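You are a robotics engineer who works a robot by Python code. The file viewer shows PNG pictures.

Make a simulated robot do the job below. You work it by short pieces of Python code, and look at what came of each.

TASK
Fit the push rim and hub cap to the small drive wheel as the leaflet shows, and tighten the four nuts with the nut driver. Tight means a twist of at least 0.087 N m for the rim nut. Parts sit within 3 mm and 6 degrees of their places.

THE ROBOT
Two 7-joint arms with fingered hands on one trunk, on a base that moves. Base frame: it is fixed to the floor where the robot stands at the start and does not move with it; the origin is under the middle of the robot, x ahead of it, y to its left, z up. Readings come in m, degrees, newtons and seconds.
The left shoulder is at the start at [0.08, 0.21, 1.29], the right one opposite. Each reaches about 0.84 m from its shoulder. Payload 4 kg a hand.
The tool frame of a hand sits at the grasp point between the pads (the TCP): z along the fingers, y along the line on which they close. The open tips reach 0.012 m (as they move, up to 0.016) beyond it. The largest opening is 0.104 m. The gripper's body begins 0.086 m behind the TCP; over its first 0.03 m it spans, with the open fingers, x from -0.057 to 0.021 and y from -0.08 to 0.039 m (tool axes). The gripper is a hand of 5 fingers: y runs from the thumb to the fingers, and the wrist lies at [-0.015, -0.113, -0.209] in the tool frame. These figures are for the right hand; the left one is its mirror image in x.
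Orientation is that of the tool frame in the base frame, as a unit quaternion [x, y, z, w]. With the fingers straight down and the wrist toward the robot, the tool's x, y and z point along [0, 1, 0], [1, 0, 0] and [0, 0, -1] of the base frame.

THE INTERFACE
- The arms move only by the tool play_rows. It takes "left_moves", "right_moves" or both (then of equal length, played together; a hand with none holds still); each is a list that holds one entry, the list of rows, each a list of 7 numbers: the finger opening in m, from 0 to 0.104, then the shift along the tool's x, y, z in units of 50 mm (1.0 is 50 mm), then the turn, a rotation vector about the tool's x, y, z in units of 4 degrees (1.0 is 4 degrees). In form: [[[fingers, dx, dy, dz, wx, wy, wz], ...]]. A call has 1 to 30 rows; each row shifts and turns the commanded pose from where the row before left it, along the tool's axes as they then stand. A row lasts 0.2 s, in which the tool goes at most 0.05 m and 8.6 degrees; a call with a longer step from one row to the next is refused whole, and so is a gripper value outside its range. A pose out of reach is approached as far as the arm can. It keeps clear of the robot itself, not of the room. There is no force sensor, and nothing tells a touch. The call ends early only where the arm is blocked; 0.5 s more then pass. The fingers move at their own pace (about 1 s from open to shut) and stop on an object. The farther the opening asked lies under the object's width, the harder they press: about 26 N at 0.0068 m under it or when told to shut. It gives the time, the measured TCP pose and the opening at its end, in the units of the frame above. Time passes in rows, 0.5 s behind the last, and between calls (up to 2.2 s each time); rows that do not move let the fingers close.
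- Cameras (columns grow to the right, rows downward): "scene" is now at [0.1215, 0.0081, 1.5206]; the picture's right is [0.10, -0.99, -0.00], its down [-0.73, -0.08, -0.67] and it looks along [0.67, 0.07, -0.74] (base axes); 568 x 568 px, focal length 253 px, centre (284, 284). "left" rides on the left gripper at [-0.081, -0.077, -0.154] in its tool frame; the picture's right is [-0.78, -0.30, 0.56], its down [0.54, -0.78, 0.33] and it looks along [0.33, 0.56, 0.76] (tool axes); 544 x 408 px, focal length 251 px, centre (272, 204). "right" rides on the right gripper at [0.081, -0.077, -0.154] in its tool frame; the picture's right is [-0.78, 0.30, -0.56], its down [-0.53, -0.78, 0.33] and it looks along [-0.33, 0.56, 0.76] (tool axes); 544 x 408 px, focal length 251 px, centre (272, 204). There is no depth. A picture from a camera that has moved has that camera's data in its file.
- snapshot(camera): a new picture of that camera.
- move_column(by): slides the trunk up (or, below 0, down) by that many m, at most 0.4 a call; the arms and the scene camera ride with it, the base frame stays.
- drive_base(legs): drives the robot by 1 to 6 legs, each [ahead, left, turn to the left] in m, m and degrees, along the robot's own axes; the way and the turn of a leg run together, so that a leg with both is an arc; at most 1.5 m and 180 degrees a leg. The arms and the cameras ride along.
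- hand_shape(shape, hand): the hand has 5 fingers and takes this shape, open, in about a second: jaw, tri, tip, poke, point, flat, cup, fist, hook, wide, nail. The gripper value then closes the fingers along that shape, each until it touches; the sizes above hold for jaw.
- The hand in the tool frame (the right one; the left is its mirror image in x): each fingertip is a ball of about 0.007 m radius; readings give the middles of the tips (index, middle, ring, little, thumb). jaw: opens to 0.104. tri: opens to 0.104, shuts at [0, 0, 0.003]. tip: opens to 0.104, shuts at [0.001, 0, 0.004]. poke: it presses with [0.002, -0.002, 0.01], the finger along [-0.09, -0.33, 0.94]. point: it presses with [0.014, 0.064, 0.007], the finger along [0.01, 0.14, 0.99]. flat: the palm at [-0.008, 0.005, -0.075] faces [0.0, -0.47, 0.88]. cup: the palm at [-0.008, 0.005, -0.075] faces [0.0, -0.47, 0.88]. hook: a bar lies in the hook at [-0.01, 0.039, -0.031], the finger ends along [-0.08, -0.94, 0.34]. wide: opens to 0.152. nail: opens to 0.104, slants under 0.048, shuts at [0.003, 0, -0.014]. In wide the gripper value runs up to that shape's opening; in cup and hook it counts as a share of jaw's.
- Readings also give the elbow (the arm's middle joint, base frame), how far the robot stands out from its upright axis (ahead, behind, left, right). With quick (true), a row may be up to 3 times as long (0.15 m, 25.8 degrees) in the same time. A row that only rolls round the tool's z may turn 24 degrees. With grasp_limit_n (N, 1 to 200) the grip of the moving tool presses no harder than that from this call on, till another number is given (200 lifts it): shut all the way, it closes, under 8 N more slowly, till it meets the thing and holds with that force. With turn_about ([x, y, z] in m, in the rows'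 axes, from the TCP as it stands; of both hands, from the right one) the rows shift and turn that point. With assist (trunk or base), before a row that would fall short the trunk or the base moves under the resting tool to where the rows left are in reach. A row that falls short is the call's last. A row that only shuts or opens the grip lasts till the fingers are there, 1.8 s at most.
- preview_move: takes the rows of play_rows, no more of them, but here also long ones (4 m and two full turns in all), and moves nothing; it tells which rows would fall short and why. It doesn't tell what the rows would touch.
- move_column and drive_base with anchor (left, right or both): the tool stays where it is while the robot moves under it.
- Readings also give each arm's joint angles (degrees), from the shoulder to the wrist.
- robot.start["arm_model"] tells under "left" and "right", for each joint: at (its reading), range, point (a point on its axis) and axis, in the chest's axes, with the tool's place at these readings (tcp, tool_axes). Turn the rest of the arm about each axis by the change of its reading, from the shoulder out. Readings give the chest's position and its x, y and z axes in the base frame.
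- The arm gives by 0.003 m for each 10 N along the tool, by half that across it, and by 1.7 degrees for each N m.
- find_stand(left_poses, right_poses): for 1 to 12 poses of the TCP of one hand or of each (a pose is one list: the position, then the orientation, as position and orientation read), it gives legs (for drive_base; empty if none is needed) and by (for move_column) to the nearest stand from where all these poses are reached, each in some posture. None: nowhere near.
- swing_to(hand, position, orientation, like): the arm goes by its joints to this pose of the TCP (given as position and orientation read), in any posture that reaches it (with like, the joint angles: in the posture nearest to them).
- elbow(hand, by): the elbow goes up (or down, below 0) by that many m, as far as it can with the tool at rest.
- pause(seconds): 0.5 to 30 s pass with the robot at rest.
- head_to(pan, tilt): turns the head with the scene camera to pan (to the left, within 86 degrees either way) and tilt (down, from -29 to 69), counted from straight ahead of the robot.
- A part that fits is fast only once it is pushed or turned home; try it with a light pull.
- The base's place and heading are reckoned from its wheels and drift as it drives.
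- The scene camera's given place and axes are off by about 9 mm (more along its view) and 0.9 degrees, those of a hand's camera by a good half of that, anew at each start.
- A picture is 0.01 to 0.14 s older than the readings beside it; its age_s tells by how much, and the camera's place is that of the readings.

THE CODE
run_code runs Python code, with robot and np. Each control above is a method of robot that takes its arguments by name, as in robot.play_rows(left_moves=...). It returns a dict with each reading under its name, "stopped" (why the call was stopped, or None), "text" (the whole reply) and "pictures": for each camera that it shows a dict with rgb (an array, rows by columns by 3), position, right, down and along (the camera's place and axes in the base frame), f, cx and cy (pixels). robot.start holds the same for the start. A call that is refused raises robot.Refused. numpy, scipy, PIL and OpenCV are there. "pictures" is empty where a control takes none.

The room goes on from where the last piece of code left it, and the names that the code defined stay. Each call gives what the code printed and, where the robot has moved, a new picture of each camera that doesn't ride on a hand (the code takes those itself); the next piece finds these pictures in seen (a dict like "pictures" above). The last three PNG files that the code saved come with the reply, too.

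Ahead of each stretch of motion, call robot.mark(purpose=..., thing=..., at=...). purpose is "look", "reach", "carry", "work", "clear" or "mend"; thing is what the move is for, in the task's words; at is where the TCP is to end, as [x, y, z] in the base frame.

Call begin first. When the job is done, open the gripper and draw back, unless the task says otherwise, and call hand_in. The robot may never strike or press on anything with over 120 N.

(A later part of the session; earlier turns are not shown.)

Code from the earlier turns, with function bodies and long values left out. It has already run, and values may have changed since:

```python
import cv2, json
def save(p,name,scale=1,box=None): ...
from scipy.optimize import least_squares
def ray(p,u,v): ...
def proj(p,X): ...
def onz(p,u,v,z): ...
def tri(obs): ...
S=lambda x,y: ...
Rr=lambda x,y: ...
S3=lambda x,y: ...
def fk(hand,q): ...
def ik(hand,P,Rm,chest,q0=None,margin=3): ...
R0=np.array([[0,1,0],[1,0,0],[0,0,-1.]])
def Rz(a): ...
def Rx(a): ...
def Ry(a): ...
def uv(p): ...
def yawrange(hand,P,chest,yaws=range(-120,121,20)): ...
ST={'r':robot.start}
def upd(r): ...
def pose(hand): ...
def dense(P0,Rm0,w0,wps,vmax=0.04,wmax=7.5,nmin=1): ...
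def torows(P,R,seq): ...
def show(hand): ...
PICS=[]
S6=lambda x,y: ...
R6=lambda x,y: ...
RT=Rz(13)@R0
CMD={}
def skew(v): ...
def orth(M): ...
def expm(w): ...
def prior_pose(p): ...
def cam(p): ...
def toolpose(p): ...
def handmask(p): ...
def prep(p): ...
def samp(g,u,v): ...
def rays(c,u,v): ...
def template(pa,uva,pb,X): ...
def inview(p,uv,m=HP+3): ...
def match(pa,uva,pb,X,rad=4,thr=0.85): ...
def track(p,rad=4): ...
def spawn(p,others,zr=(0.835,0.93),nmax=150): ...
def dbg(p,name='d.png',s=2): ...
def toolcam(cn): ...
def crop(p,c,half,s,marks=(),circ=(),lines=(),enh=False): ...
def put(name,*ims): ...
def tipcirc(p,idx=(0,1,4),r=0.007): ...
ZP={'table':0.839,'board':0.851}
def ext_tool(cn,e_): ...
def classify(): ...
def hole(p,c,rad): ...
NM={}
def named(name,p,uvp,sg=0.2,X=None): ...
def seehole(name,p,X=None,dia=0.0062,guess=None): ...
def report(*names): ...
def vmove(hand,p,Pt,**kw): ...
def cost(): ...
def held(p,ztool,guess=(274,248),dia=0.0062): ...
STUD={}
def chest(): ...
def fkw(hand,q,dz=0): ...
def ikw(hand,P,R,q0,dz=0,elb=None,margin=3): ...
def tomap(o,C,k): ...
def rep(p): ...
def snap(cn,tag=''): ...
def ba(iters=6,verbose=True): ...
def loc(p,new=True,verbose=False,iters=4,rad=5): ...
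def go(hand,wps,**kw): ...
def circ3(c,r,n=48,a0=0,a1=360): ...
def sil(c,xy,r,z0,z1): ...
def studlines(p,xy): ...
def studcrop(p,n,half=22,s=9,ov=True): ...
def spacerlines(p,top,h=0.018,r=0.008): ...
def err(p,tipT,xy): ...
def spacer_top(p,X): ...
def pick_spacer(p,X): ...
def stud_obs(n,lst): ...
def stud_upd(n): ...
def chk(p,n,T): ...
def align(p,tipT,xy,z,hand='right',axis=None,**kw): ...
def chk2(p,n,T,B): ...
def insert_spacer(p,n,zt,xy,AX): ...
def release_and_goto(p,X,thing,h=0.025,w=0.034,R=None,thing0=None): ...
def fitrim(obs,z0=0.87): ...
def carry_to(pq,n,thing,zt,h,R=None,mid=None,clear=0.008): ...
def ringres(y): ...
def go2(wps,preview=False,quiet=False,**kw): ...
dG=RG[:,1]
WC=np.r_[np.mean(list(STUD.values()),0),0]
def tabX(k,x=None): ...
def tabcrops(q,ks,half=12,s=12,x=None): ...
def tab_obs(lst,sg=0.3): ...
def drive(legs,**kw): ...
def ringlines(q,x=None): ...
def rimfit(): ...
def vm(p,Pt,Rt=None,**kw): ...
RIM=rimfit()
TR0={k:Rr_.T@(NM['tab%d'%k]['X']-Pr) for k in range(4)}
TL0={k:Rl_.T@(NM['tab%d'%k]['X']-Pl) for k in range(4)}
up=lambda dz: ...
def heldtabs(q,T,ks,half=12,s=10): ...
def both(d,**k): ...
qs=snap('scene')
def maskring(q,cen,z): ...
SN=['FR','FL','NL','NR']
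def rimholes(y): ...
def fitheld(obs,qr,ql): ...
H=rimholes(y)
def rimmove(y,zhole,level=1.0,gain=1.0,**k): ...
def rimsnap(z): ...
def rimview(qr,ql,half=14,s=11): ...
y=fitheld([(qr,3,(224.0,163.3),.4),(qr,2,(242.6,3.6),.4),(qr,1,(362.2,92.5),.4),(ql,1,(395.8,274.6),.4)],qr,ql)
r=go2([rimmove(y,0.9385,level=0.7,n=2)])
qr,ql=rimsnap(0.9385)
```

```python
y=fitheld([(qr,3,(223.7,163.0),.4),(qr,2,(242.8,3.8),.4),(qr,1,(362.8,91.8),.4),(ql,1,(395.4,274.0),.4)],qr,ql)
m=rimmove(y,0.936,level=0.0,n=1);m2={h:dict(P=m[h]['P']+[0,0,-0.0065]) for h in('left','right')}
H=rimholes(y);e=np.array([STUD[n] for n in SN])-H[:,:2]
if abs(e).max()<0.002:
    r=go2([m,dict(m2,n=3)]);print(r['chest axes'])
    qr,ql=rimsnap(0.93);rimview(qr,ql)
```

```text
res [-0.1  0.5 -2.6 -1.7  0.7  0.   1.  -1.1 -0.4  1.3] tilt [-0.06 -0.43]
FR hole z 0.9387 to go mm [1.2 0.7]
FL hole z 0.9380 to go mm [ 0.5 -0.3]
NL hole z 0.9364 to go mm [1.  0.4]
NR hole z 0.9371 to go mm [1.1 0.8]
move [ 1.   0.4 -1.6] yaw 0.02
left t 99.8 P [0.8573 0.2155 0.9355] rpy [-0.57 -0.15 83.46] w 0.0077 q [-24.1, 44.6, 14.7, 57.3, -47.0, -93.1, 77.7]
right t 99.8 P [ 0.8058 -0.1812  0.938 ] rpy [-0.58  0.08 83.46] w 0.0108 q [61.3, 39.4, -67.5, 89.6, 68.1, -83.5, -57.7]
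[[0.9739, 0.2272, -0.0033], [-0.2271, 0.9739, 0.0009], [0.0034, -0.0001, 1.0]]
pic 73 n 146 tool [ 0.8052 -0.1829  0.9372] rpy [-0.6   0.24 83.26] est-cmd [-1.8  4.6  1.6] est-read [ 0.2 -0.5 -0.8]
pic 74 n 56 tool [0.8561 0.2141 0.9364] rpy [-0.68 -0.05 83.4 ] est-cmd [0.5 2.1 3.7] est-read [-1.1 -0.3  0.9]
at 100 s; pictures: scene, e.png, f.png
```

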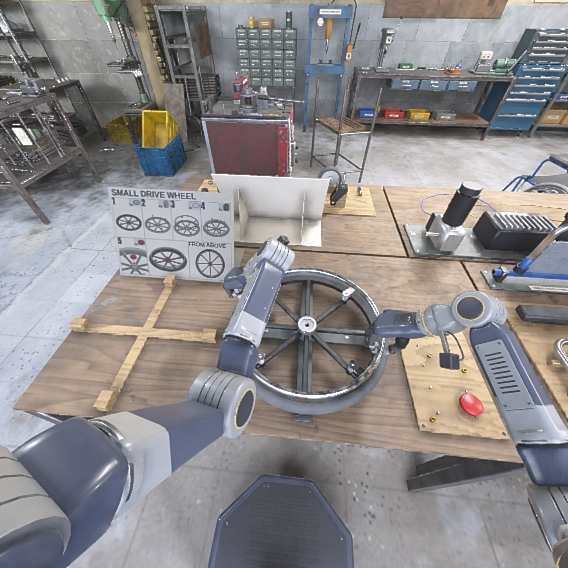

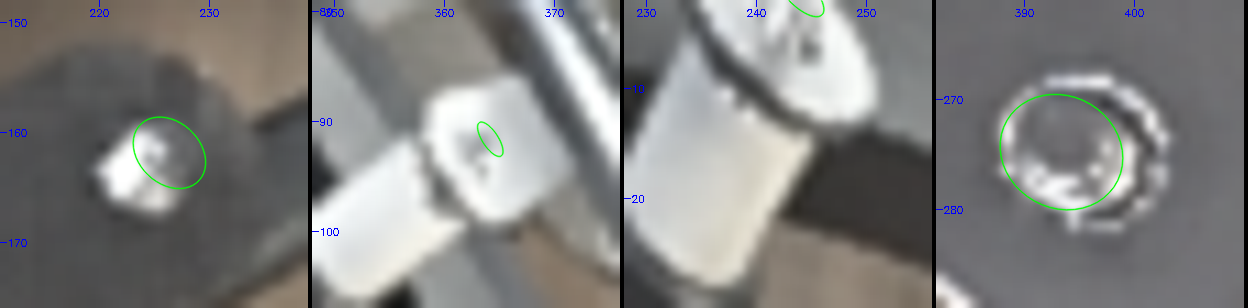

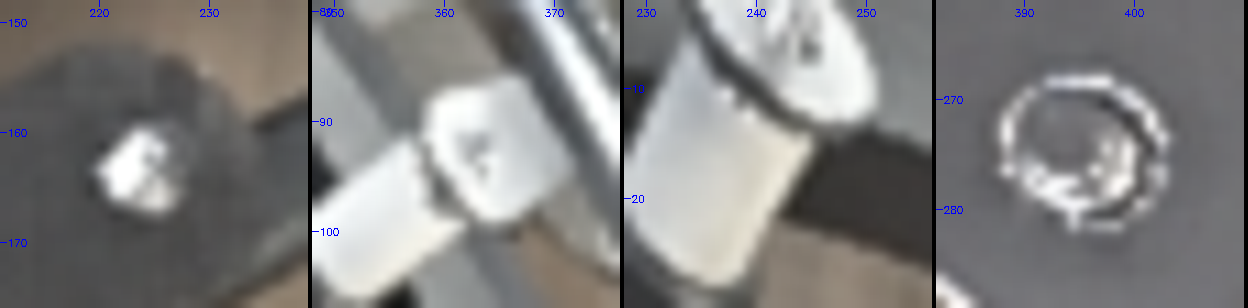

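```python
r=go2([both(np.array([0,0,-0.0075]),n=3)]);print(r['chest axes'])
qr,ql=rimsnap(0.923);rimview(qr,ql,18,8)
qs=snap('scene');put('d.png',crop(qs,(318,330),(75,70),7))
```

```text
left t 100.9 P [0.8542 0.2254 0.9329] rpy [-0.8  -0.04 83.81] w 0.0032 q [-23.6, 44.7, 14.8, 56.4, -47.2, -92.2, 78.0]
right t 100.9 P [ 0.8061 -0.1738  0.936 ] rpy [-0.8  -0.04 83.58] w 0.0073 q [60.3, 39.4, -67.3, 88.5, 68.1, -82.6, -58.3]
[[0.9734, 0.2293, -0.0006], [-0.2293, 0.9734, -0.0028], [-0.0001, 0.0029, 1.0]]
pic 75 n 143 tool [ 0.8068 -0.1752  0.9319] rpy [-0.66  0.37 83.47] est-cmd [-0.2 12.3  3.7] est-read [ 1.5 -0.4 -4.1]
pic 76 n 52 tool [0.8544 0.2229 0.9291] rpy [-0.7   0.24 83.71] est-cmd [-1.2 11.   4. ] est-read [ 0.3 -1.3 -3.8]
at 101 s; pictures: scene, e.png, f.png, d.png
```

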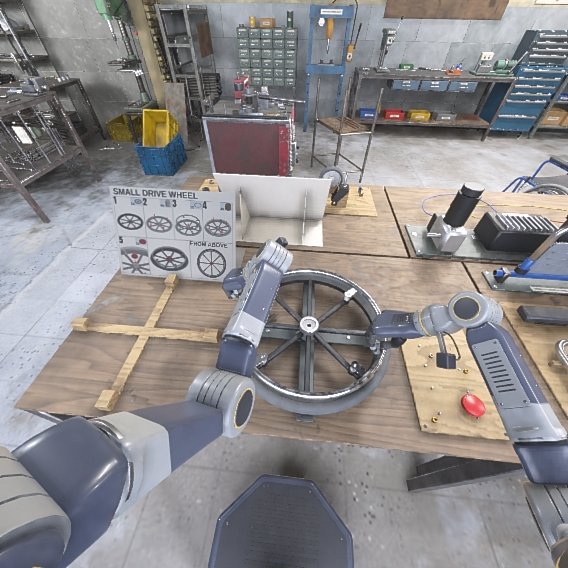

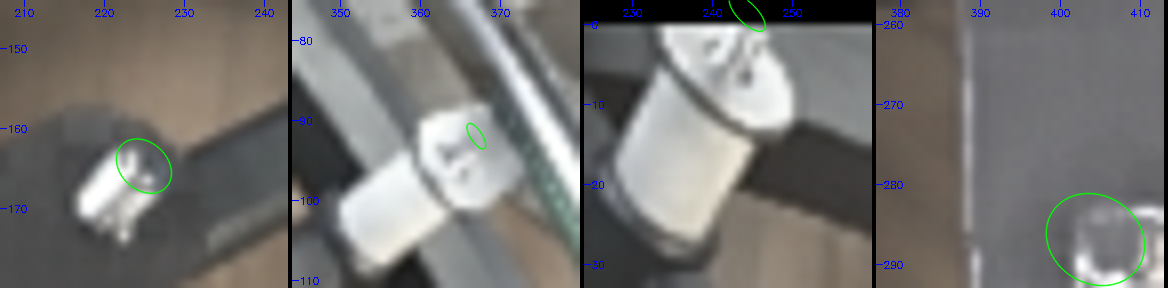

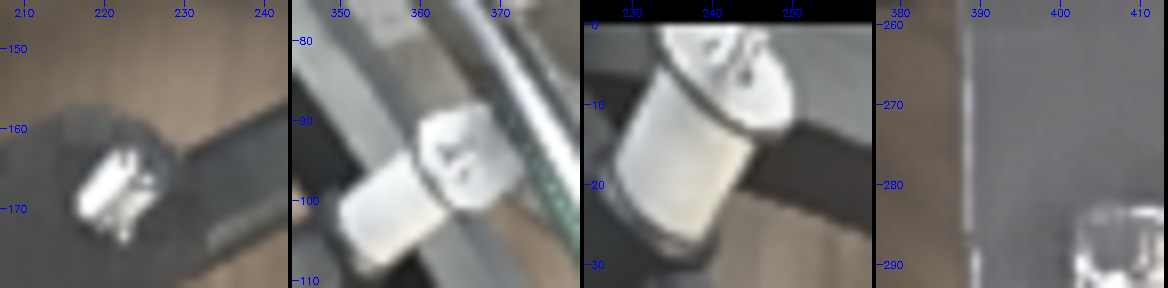

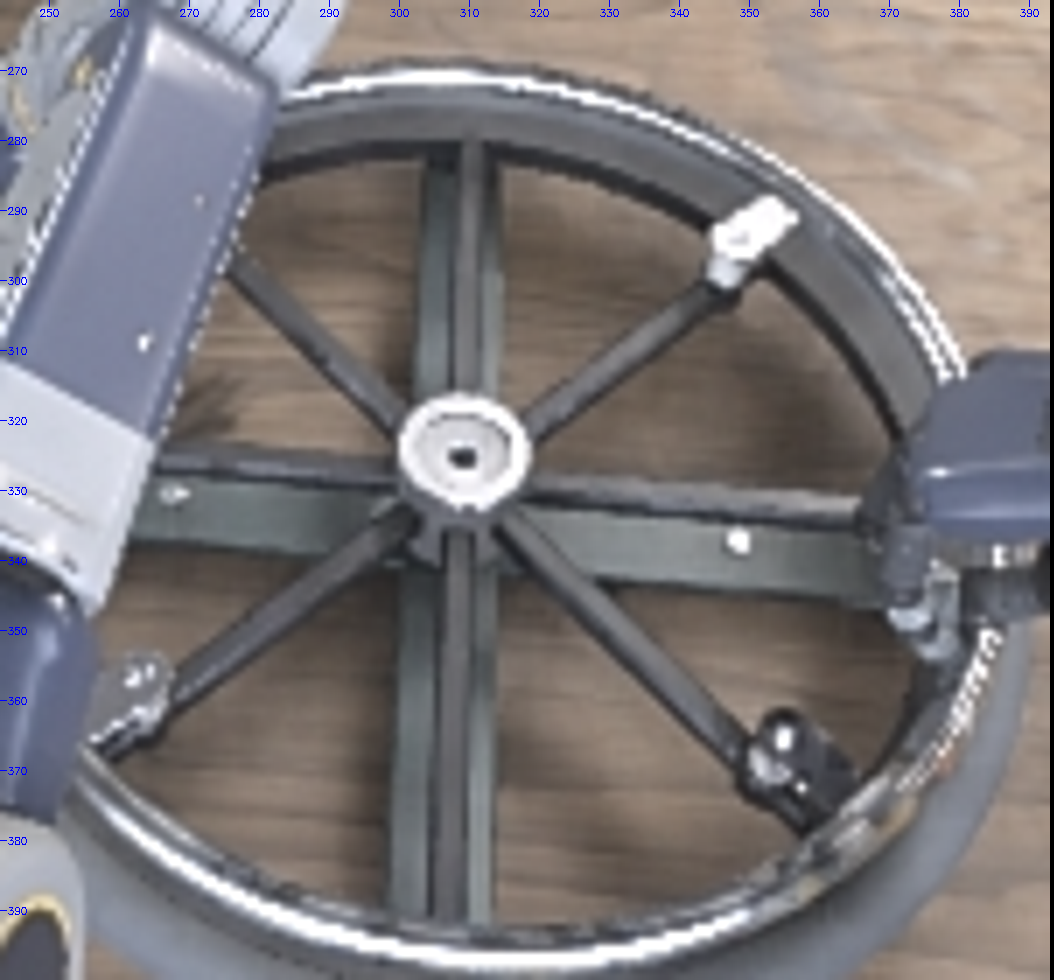

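```python
print(r['text']);save(qr,'r.png',2);save(ql,'l.png',2)
```

```text
t: 100.9
left_position: [0.8542, 0.2254, 0.9329]
left_orientation: [0.054, 0.999, 0.0, 0.007]
left_width: 0.0032
left_shape: tri
left_fingertips: [[-0.007, -0.0012, -0.0001], [0.0098, -0.0021, -0.0007], [0.0255, -0.0043, -0.0652], [0.0376, -0.0053, -0.0714], [-0.0016, 0.0075, -0.0045]]
left_joint angles: [-23.6, 44.7, 14.8, 56.4, -47.2, -92.2, 78.0]
left_elbow: [0.5319, 0.097, 1.0723]
right_position: [0.8061, -0.1738, 0.936]
right_orientation: [0.056, 0.998, 0.0, 0.007]
right_width: 0.0073
right_shape: tri
right_fingertips: [[0.0084, 0.0033, 0.0009], [-0.0107, 0.0027, -0.001], [-0.0242, -0.0042, -0.0648], [-0.0378, -0.0059, -0.0707], [0.001, 0.0085, -0.0061]]
right_joint angles: [60.3, 39.4, -67.3, 88.5, 68.1, -82.6, -58.3]
right_elbow: [0.548, -0.42, 1.0643]
left joints allow a turn about the tool's z of: [180.0, -40.0]
right joints allow a turn about the tool's z of: [140.0, -140.0]
trunk travel left (down, up): [-0.673, 0.167]
robot x, y, heading: [0.3085, -0.0898, 13.3]
stands out: [0.636, 0.27, 0.299, 0.445]
chest position: [0.3078, -0.0826, 1.298]
chest axes: [[0.9734, 0.2293, -0.0006], [-0.2293, 0.9734, -0.0028], [-0.0001, 0.0029, 1.0]]
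head pan, tilt: [6.0, 47.4]
at 101 s; pictures: r.png, l.png
```

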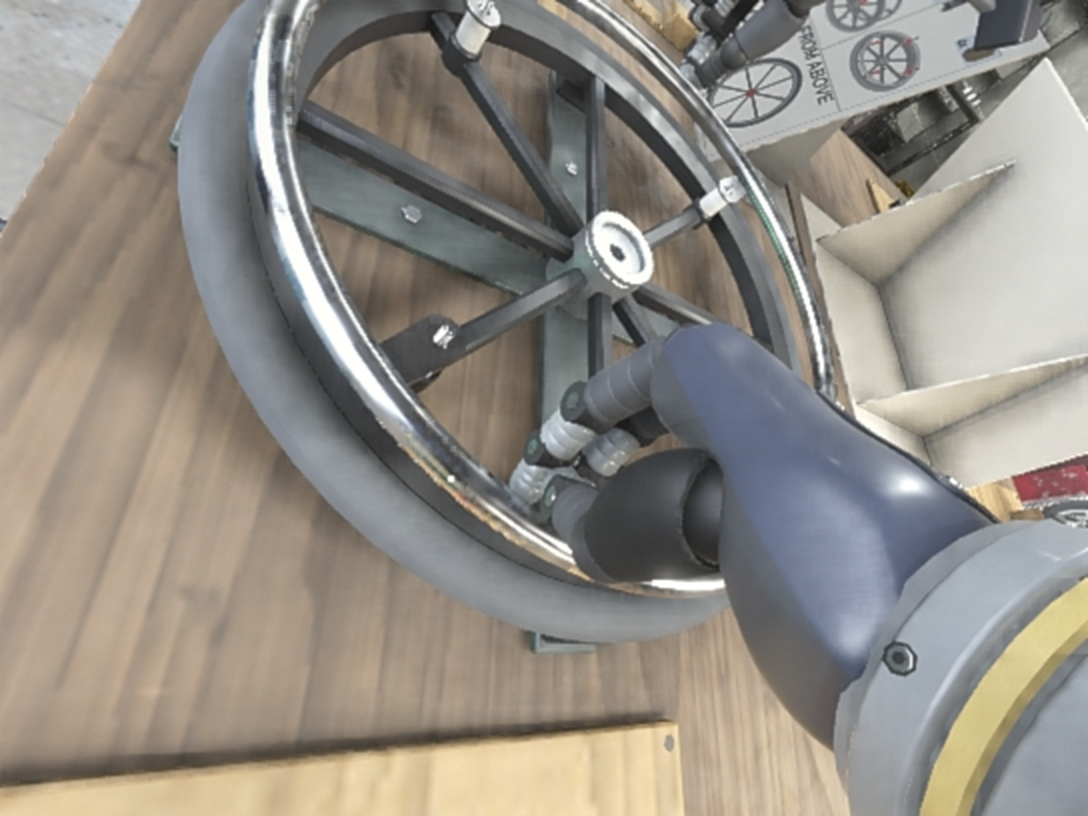

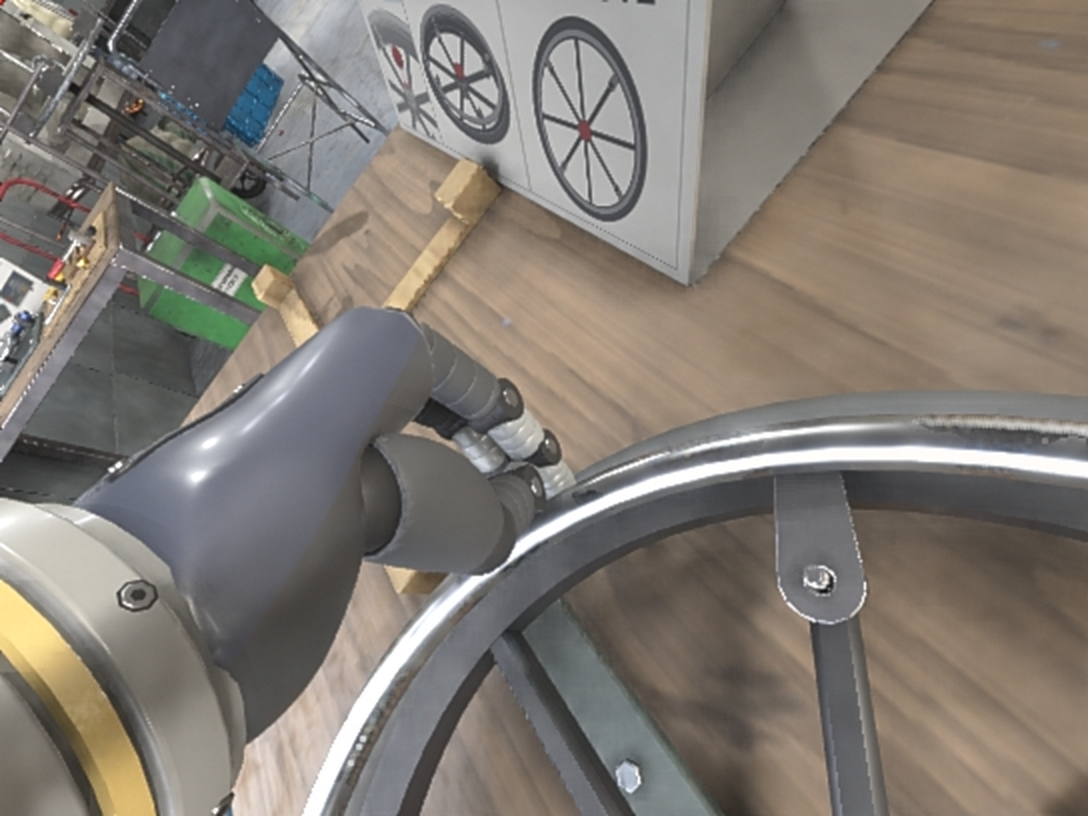

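```python
robot.mark(purpose='clear',thing='push rim',at=list(CMD['right'][0]+dG*0.018+[0,0,0.05]))
r=go2([both(dG*0.017+[0,0,0.003],n=2),both(dG*0.019+[0,0,0.022],n=1)])
print(r['left_fingertips'],r['right_fingertips'],r['chest axes'])
m=both(np.array([0,0,0.035]),n=2);m['left']['w']=0.045;m['right']['w']=0.03
r=go2([m])
qr=snap('right');ql=snap('left');qs=snap('scene')
for q in(qr,ql,qs): maskring(q,WC,0.923)
loc(qr,new=False,rad=6);loc(ql,new=False,rad=6);loc(qs,new=False)
put('e.png',studcrop(qr,'NL',18,8),studcrop(qr,'FL',18,8),studcrop(qr,'NR',18,8),studcrop(ql,'FL',18,8));put('f.png',studcrop(qr,'NL',18,8,0),studcrop(qr,'FL',18,8,0),studcrop(qr,'NR',18,8,0),studcrop(qs,'FR',18,8,0));save(qr,'r.png',2)
```

```text
left t 102.2 P [0.8597 0.236  0.9502] rpy [-0.8  -0.05 83.46] w 0.0 q [-21.8, 46.0, 14.7, 57.7, -46.9, -93.1, 74.6]
right t 102.2 P [ 0.8091 -0.1647  0.9526] rpy [-0.8  -0.05 83.23] w 0.0 q [57.4, 40.8, -65.9, 90.5, 67.9, -83.3, -54.0]
[[-0.0066, -0.0038, 0.0001], [0.0105, -0.008, -0.0014], [0.0255, -0.0043, -0.0652], [0.0371, -0.0062, -0.0706], [0.0008, 0.0085, -0.0035]] [[0.0094, 0.0011, 0.0035], [-0.0095, 0.0009, 0.0009], [-0.0242, -0.0042, -0.0648], [-0.0371, -0.0051, -0.0703], [0.0007, 0.0075, -0.0031]] [[0.9739, 0.2271, -0.0028], [-0.2271, 0.9739, 0.0009], [0.0029, -0.0003, 1.0]]
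left t 103.7 P [0.8587 0.2357 0.9846] rpy [-0.8  -0.05 83.46] w 0.0441 q [-21.7, 48.1, 14.2, 61.1, -47.5, -97.3, 71.0]
right t 103.7 P [ 0.81   -0.1629  0.9859] rpy [-0.8  -0.05 83.23] w 0.0303 q [56.4, 44.8, -64.1, 93.0, 70.9, -85.8, -49.7]
pic 78 n 179 tool [ 0.8092 -0.164   0.9861] rpy [-0.94  0.11 83.19] est-cmd [-0.1  4.6  1. ] est-read [ 0.  -0.1  0.2]
pic 79 n 55 tool [0.8582 0.2347 0.9859] rpy [-0.7   0.07 83.38] est-cmd [0.3 3.9 3.7] est-read [-0.6  0.1  1.3]
at 104 s; pictures: scene, e.png, f.png, r.png
```

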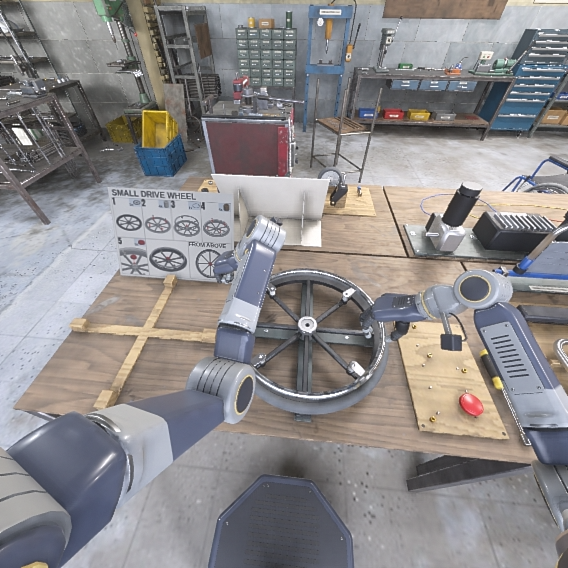

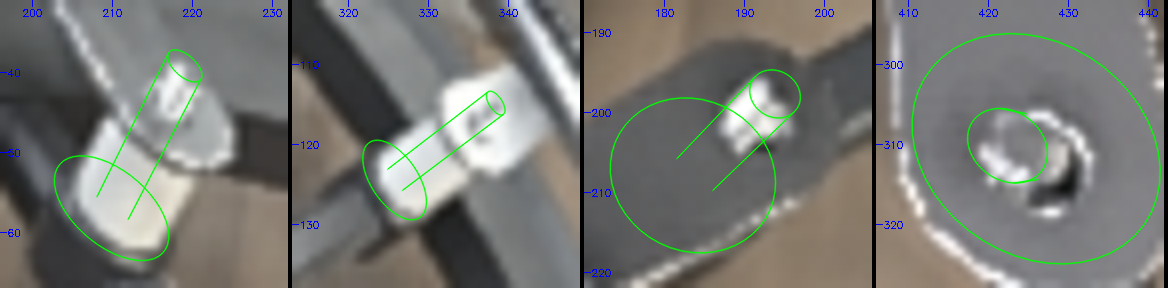

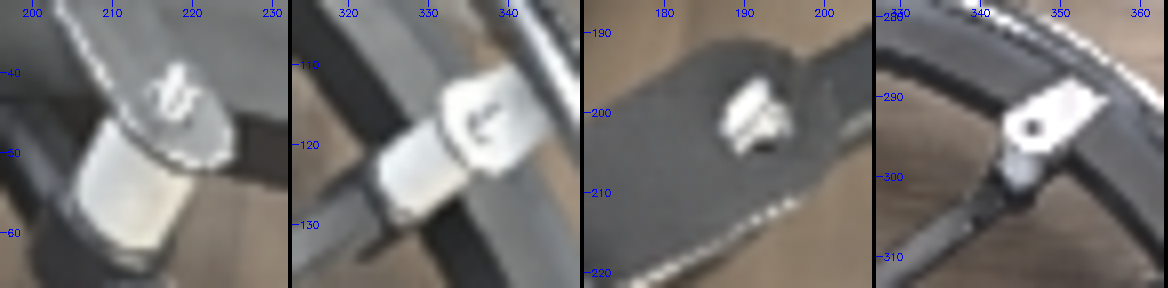

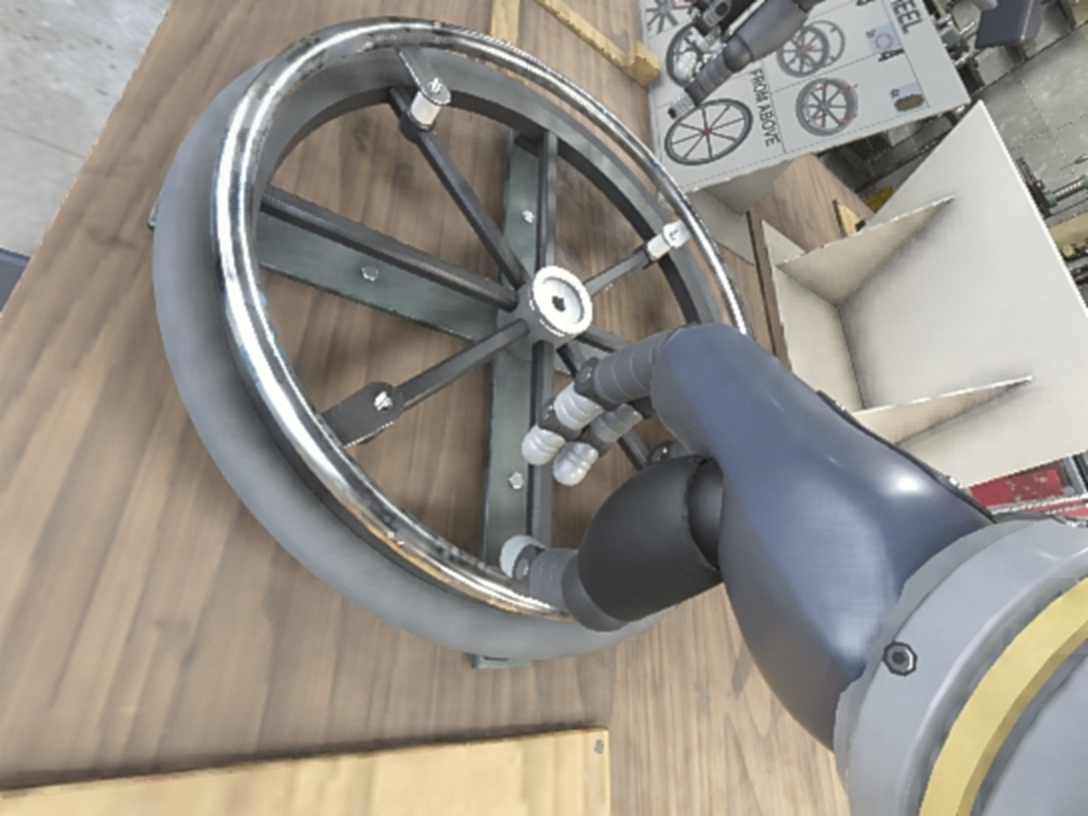

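```python
for i in (21,29,37,30,38):
    q=PICS[i]
    for n in('n1','n2','n3'):
        u=proj(cam(q),NM[n]['X'])
        if inview(q,u) : seehole(n,q,dia=0.0052)
for i in (14,16,8,6):
    q=PICS[i];u=proj(cam(q),NM['n4']['X'])
    if inview(q,u,4): seehole('n4',q,dia=0.0052)
ba();report('n1','n2','n3','n4')
def hexl(c,af,a): 
    t=np.radians(a+30+60*np.arange(7));return np.array(c)+af/np.sqrt(3)*np.stack([np.cos(t),np.sin(t),0*t],1)
def rect(q,X,half=0.011,n=264):
    g=np.linspace(-half,half,n);xx,yy=np.meshgrid(g,g);Y=np.array(X)+np.stack([-yy,-xx,0*xx],-1)  # x up, y left
    u=proj(cam(q),Y);return cv2.remap(q['rgb'],(u[...,0]-.5).astype(np.float32),(u[...,1]-.5).astype(np.float32),cv2.INTER_CUBIC)
put('d.png',rect(PICS[30],NM['n1']['X']),rect(PICS[29],NM['n2']['X']),rect(PICS[38],NM['n2']['X']),rect(PICS[37],NM['n3']['X']),rect(PICS[6],NM['n4']['X']))
put('e.png',*[crop(PICS[i],proj(cam(PICS[i]),NM[n]['X']-[0,0,.004]),14,10) for i,n in[(8,'n2'),(22,'n1'),(30,'n1'),(38,'n2'),(6,'n3')]])
```

```text
pts 1493 obs 10676 median px 0.263 out 41 {'table': 0.8521, 'board': 0.862, 'boss': 0.9014, 'tip': 0.9319, 'tab': 0.8849} stand [-0.0003 -0.001  -0.0022]
left [-1.   0.1 -9.6] [-0.43  0.33  0.29] sd [0.3 0.4 0.6] [0.06 0.05 0.06]
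right [  0.3  -2.  -13.1] [ 0.32  0.16 -0.44] sd [0.4 0.3 0.4] [0.03 0.03 0.03]
scene [-2.   2.3 12.6] [0.12 0.59 0.  ] sd [0.6 0.6 0.6] [0.06 0.06 0.06]
n1 [ 0.9599 -0.2917  0.872 ] {4: [-0.03, 0.11], 5: [-0.04, -0.06], 6: [-0.08, 0.13], 21: [-0.01, 0.0], 29: [0.03, 0.06], 37: [-0.03, -0.1], 30: [0.01, -0.04], 38: [0.06, -0.02]}
n2 [ 0.874  -0.3307  0.8716] {4: [-0.07, -0.07], 5: [-0.12, 0.15], 6: [-0.12, -0.01], 21: [0.06, -0.1], 29: [0.05, 0.08], 37: [0.03, -0.08], 30: [-0.08, 0.05], 38: [0.1, -0.03]}
n3 [ 0.8567 -0.4166  0.872 ] {4: [-0.26, -0.2], 5: [-0.05, 0.07], 6: [-0.08, -0.1], 21: [0.09, 0.08], 37: [0.07, -0.08], 38: [-0.02, 0.06]}
n4 [ 0.7024 -0.3293  0.8714] {5: [0.15, -0.19], 6: [-0.03, 0.06], 14: [-0.06, 0.04]}
at 104 s; pictures: d.png, e.png
```

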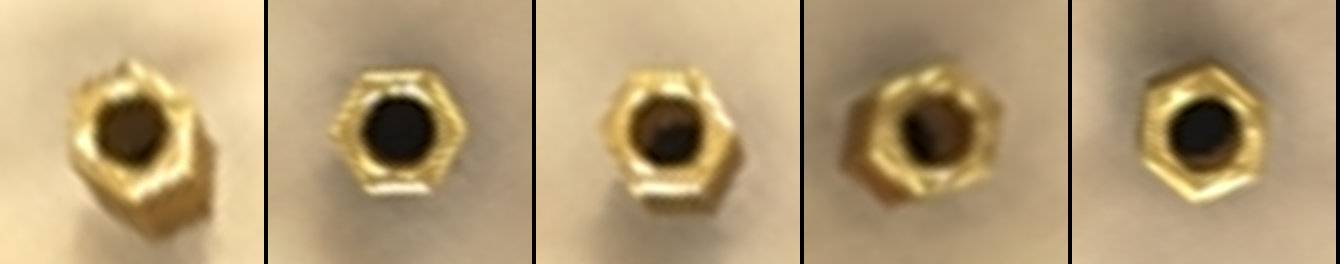

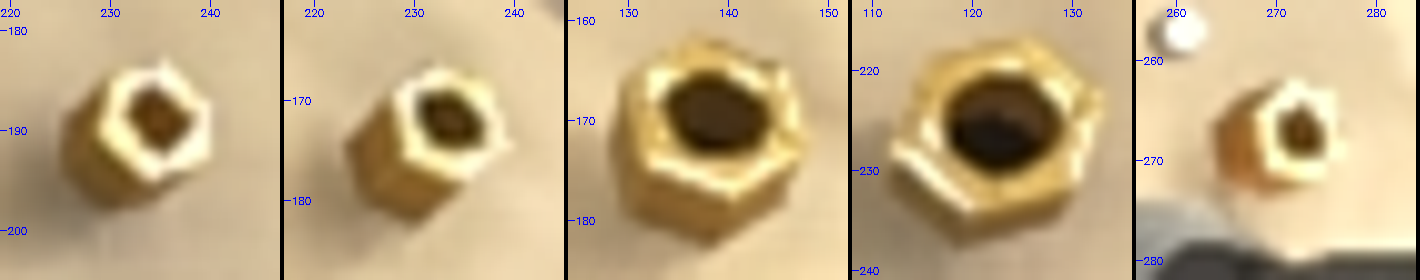

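```python
def hexfit(q,X,af=0.010):
    c=cam(q);g=cv2.GaussianBlur(q['rgb'].astype(np.float32),(0,0),0.4);out=[]
    toward=(c['position']-X)[:2];toward/=np.linalg.norm(toward)
    for a in np.arange(0,60,1.):
        s=0
        for k in range(6):
            t=np.radians(a+60*k);n=np.array([np.cos(t),np.sin(t),0]);tt=np.array([-n[1],n[0],0]);l=np.linspace(-.0026,.0026,9)[:,None]
            ui=proj(c,X+n*(af/2-0.0005)+l*tt);uo=proj(c,X+n*(af/2+0.0006)+l*tt)
            I=lambda u:cv2.remap(g,(u[None,:,0]-.5).astype(np.float32),(u[None,:,1]-.5).astype(np.float32),cv2.INTER_CUBIC)[0]
            d=I(ui)-I(uo);s+=np.linalg.norm(d.mean(0))
        out.append(s)
    out=np.array(out);z=(out*np.exp(1j*np.radians(np.arange(60)*6))).sum()
    return round(np.degrees(np.angle(z))/6%60,1),round(abs(z)/out.sum(),2)
for n,ids in(('n1',(21,29,30,37,38)),('n2',(21,29,30,37,38)),('n3',(21,37,38,6)),('n4',(5,6,14))): print(n,[hexfit(PICS[i],NM[n]['X']) for i in ids])
LPARK=np.r_[ST['r']['robot x, y, heading'][:2],0]+Rz(13)@np.array([0.42,0.36,1.08])
X=NM['n2']['X'];RN=Rz(0)@R0;off=qr['cmd'][0]-toolpose(qr)[0]
wps=[dict(left=dict(P=(CMD['left'][0]+LPARK)/2+[0,0,0.01],R=Rz(48)@R0),right=dict(P=[0.85,-0.28,0.97]+off,R=Rz(35)@R0,w=0.026)),dict(left=dict(P=LPARK,R=RT),right=dict(P=X+off+[0,0,0.03],R=RN))]
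r=go2(wps,preview=True)
```

```text
n1 [(np.float64(25.8), np.float64(0.06)), (np.float64(28.4), np.float64(0.1)), (np.float64(27.5), np.float64(0.1)), (np.float64(28.7), np.float64(0.07)), (np.float64(30.5), np.float64(0.08))]
n2 [(np.float64(5.8), np.float64(0.08)), (np.float64(0.9), np.float64(0.13)), (np.float64(1.5), np.float64(0.17)), (np.float64(0.9), np.float64(0.1)), (np.float64(58.7), np.float64(0.1))]
n3 [(np.float64(22.9), np.float64(0.1)), (np.float64(19.8), np.float64(0.11)), (np.float64(18.5), np.float64(0.14)), (np.float64(19.4), np.float64(0.08))]
n4 [(np.float64(24.5), np.float64(0.12)), (np.float64(23.4), np.float64(0.12)), (np.float64(25.6), np.float64(0.08))]
12 every row is in reach
left fingertips at the last pose, as now bent (base frame): [[0.669, 0.359, 1.08], [0.665, 0.375, 1.08], [0.626, 0.383, 1.139], [0.622, 0.393, 1.146], [0.608, 0.353, 1.081]]
right fingertips at the last pose, as now bent (base frame): [[0.895, -0.321, 0.897], [0.895, -0.339, 0.897], [0.866, -0.355, 0.957], [0.865, -0.367, 0.963], [0.85, -0.33, 0.898]]
at 104 s; pictures: scene
```

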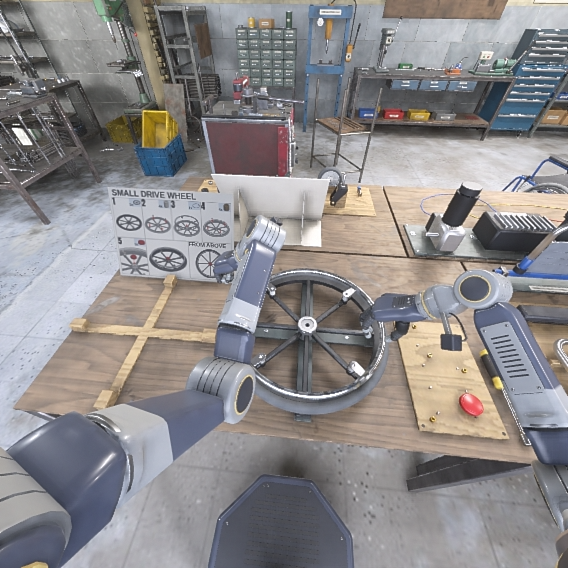

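```python
NUTA={'n1':28,'n2':1,'n3':19.5,'n4':24.5}
robot.mark(purpose='reach',thing='nut',at=list(X+[0,0,0.001]))
r=upd(robot.hand_shape(shape='tip',hand='right'));print(r['right_fingertips'])
RN=Rz(1)@R0;wps[1]['right']['R']=RN
r=go2(wps);print(r['right_fingertips'],r['left_elbow'],r['right_elbow'])
p=snap('right');P,R=loc(p);print(R.T@(NM['n2']['X']-P))
put('d.png',crop(p,(268,251),50,8,circ=tipcirc(p,(0,4)),marks=[proj(cam(p),NM['n2']['X'])]));save(p,'r.png',2)
```

```text
[[0.0009, 0.0541, 0.0042], [-0.0102, -0.0023, -0.0435], [-0.0248, -0.0074, -0.0558], [-0.0361, -0.0076, -0.0617], [0.0, -0.0585, 0.0027]]
left t 108.0 P [0.6386 0.3608 1.0841] rpy [-0.03  0.41 13.07] w 0.0443 q [33.9, 30.9, 2.8, 116.6, 21.8, -115.1, -21.7]
right t 108.0 P [ 0.873  -0.3292  0.9003] rpy [0.57 0.24 0.65] w 0.025 q [73.7, 23.2, -61.5, 93.6, 19.0, -67.3, 3.8]
[[-0.0006, 0.0195, 0.0041], [-0.0096, -0.0029, -0.0474], [-0.0248, -0.0074, -0.0558], [-0.0361, -0.0076, -0.0617], [0.0, -0.0216, 0.0028]] [0.4349, 0.2341, 1.0296] [0.4728, -0.3788, 1.0187]
pic 81 n 253 tool [ 0.8716 -0.3312  0.9002] rpy [0.47 0.2  0.56] est-cmd [-2.5  4.  -0.4] est-read [-0.3 -0.6 -0.1]
[0.0001 0.0026 0.0286]
at 108 s; pictures: scene, d.png, r.png
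```

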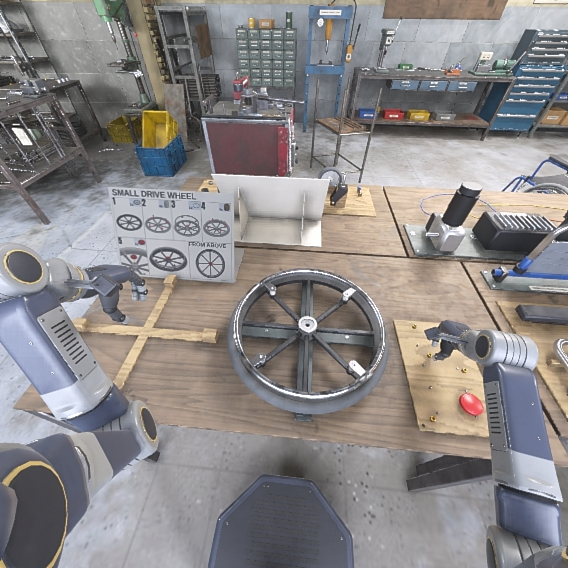

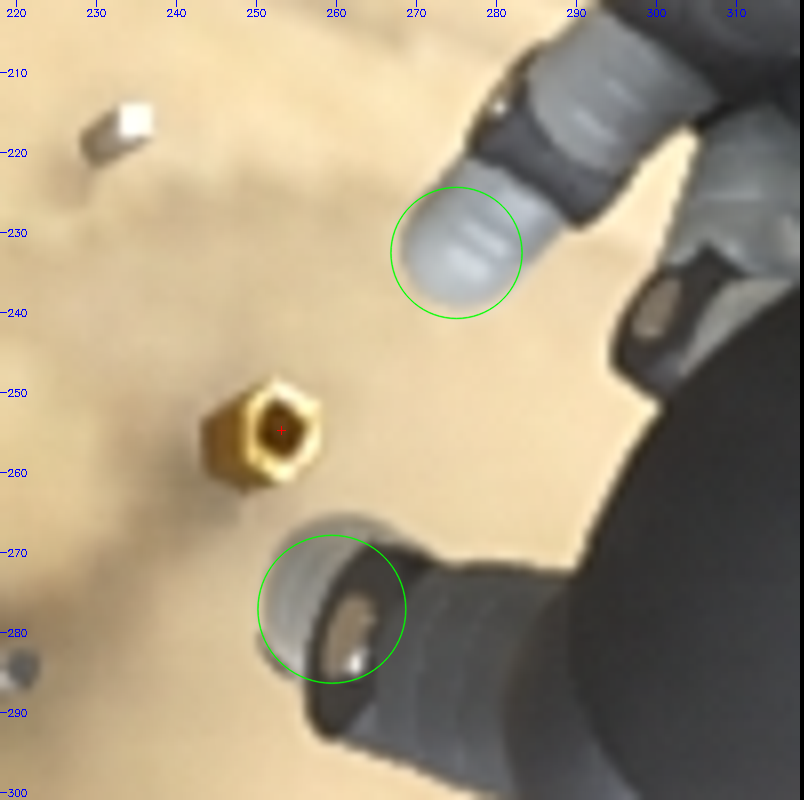

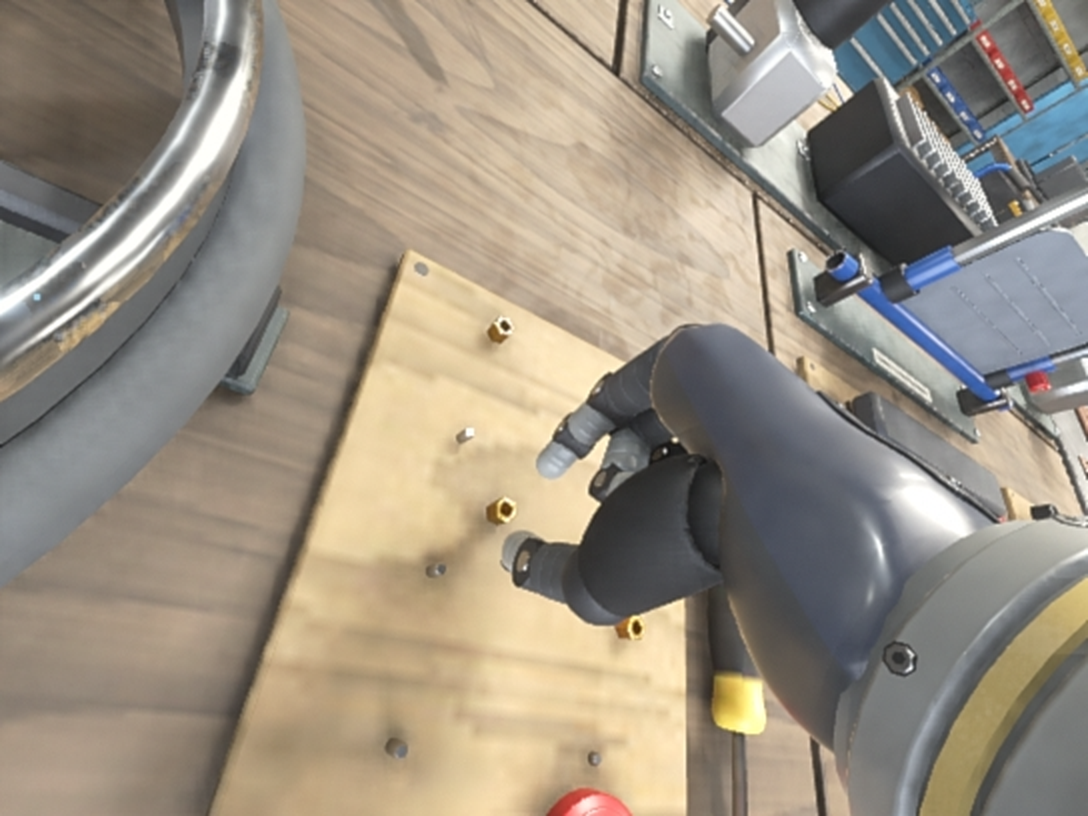

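```python
HN=0.0098
def nut_top(p,X):
    c=cam(p);h=hole(p,proj(c,X),0.0027*250.9/((X-c['position'])@c['along']));return onz(c,*h,ZP['board']+HN)
def nutlines(q,T,a=0,AX=None):
    tc=toolcam(q['cam']);AX=np.array([0,0,HN]) if AX is None else AX
    return [proj(tc,hexl(T,0.010,a+90)),proj(tc,hexl(T+AX,0.010,a+90))]
X=nut_top(p,NM['n2']['X'])
r=go('right',[vm(p,np.r_[X[:2],ZP['board']+0.0116]-RN@[0.0002,0,0],RN,v=0.011)]);print(r['chest axes'])
q=snap('right');P,R=loc(q,new=False);X=nut_top(q,X);d=R.T@(X-P);print('in tool',d,'tcp over board',P[2]-ZP['board'])
put('d.png',crop(q,(268,251),35,11,circ=tipcirc(q,(0,4)),lines=nutlines(q,d)))
```

```text
right t 109.5 P [ 0.8751 -0.3304  0.8755] rpy [-0.   -0.32  1.21] w 0.025 q [74.1, 21.1, -62.0, 89.8, 18.0, -62.2, 1.4]
   read-cmd mm [-1.4  4.4  1.4] deg [ 0.47 -0.12 -0.22]
[[0.9739, 0.2271, -0.002], [-0.2271, 0.9739, 0.0], [0.0019, 0.0004, 1.0]]
pic 82 n 263 tool [ 0.8747 -0.332   0.8746] rpy [ 0.03 -0.31  1.17] est-cmd [-1.8  2.9  0.5] est-read [ 0.9 -0.1 -0.9]
in tool [ 0.0012 -0.0006  0.0027] tcp over board 0.012462993437053815
at 110 s; pictures: scene, d.png
```

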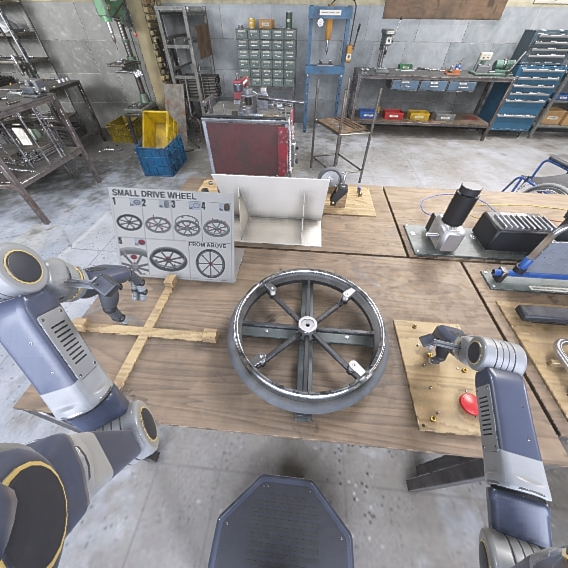

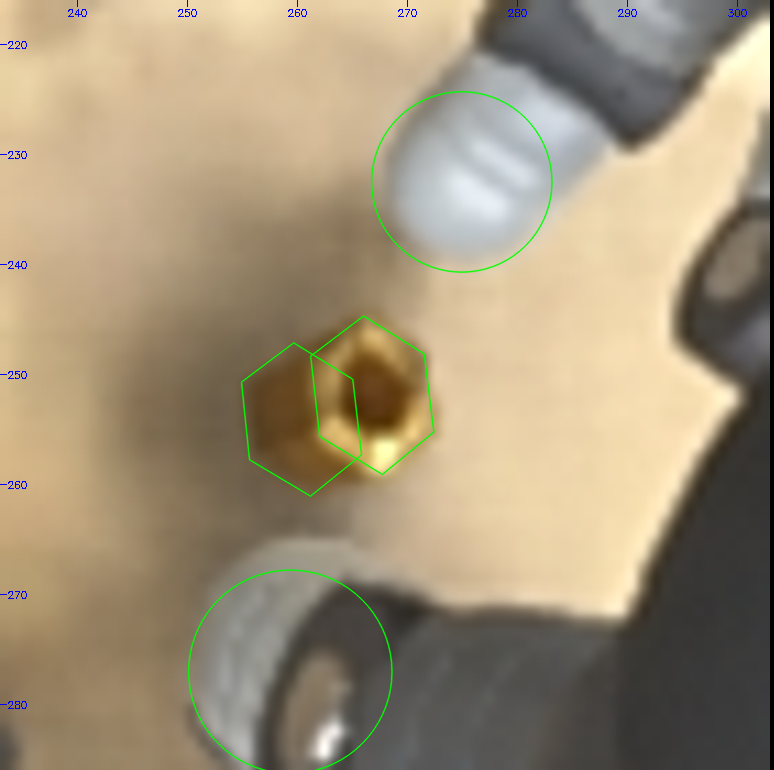

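```python
r=go('right',[vm(q,np.r_[X[:2],ZP['board']+0.0106]-RN@[0.0002,0,0],n=1)]);print(r['chest axes'])
q=snap('right');P,R=loc(q,new=False);X=nut_top(q,X);d=R.T@(X-P);print('in tool',d,'tcp over board',P[2]-ZP['board'])
if abs(d[0]-0.0002)<0.001 and d[2]<0.002:
    r=go('right',[dict(w=0.0,n=1)],grasp_limit_n=5);print(r['right_fingertips'])
q2=snap('right');P,R=loc(q2,new=False);zt=(R.T@(X-P))[2]
put('d.png',crop(q,(268,251),22,14,lines=nutlines(q,d)),crop(q2,(268,251),22,14,lines=nutlines(q2,R.T@(X-P))),crop(q2,(268,251),22,14))
```

```text
right t 110.0 P [ 0.8742 -0.3298  0.8722] rpy [ 0.16 -0.33  1.3 ] w 0.025 q [74.3, 20.6, -62.1, 90.0, 17.7, -62.0, 1.2]
   read-cmd mm [-1.7  4.  -0.1] deg [ 0.63 -0.12 -0.14]
[[0.9739, 0.2272, -0.0019], [-0.2272, 0.9739, 0.0], [0.0019, 0.0005, 1.0]]
pic 83 n 245 tool [ 0.873  -0.3303  0.8729] rpy [ 0.09 -0.27  1.21] est-cmd [-2.9  3.5  0.6] est-read [0.  1.  0.7]
in tool [-0.0006  0.0013  0.001 ] tcp over board 0.010755058124493733
right t 111.5 P [ 0.8743 -0.33    0.8722] rpy [ 0.16 -0.33  1.21] w 0.0073 q [74.3, 20.6, -62.1, 89.9, 17.7, -62.0, 1.2]
   read-cmd mm [-1.6  3.8 -0.1] deg [ 0.63 -0.12 -0.22]
[[0.0012, 0.009, 0.0043], [-0.0088, -0.0025, -0.0519], [-0.0248, -0.0074, -0.0596], [-0.0364, -0.0076, -0.0667], [0.0005, -0.0113, 0.0029]]
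pic 84 n 256 tool [ 0.8732 -0.3306  0.8729] rpy [ 0.06 -0.27  1.19] est-cmd [-2.7  3.3  0.6] est-read [-0.   1.   0.7]
at 112 s; pictures: scene, d.png
```

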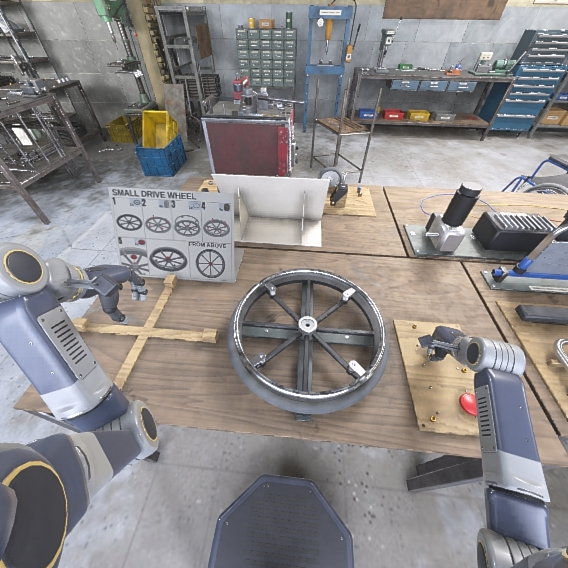

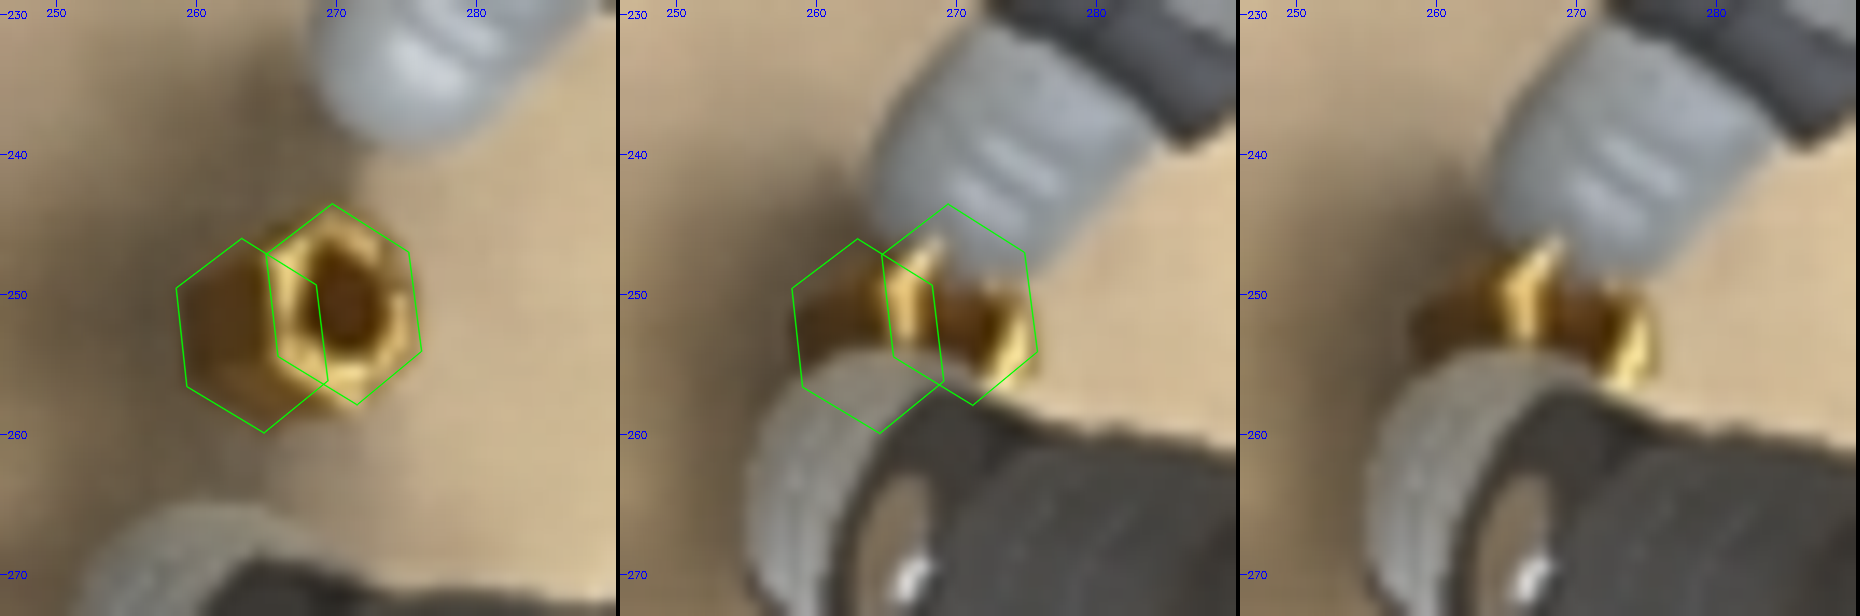

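```python
robot.mark(purpose='carry',thing='nut',at=list(np.r_[STUD['NR'],0.942]))
P0=CMD['right'][0]
r=go('right',[dict(P=P0+[0,0,0.008],n=1),dict(P=P0+[0,0,0.016],n=1),dict(P=P0+[0,0.003,0.04],n=1)]);print(r['right_fingertips'])
def avg(cn,n=4):
    ps_=[snap(cn) for i in range(n)];q=ps_[-1];q['rgb']=np.round(np.mean([x['rgb'].astype(float) for x in ps_],0)).astype(np.uint8);return q
q3=avg('right')
put('d.png',crop(q3,(268,251),18,18,lines=nutlines(q3,R.T@(X-P))),crop(q3,(268,251),18,18,enh=0.6))
```

```text
right t 112.6 P [ 0.8743 -0.3245  0.9136] rpy [ 0.16 -0.33  1.21] w 0.0075 q [71.9, 23.8, -60.2, 95.1, 18.8, -69.0, 4.3]
   read-cmd mm [-1.6  6.3  1.3] deg [ 0.63 -0.12 -0.22]
[[0.0014, 0.0091, 0.0041], [-0.0085, -0.0031, -0.0569], [-0.0251, -0.0049, -0.0636], [-0.0371, -0.0063, -0.07], [0.0005, -0.0113, 0.0029]]
at 113 s; pictures: scene, d.png
```

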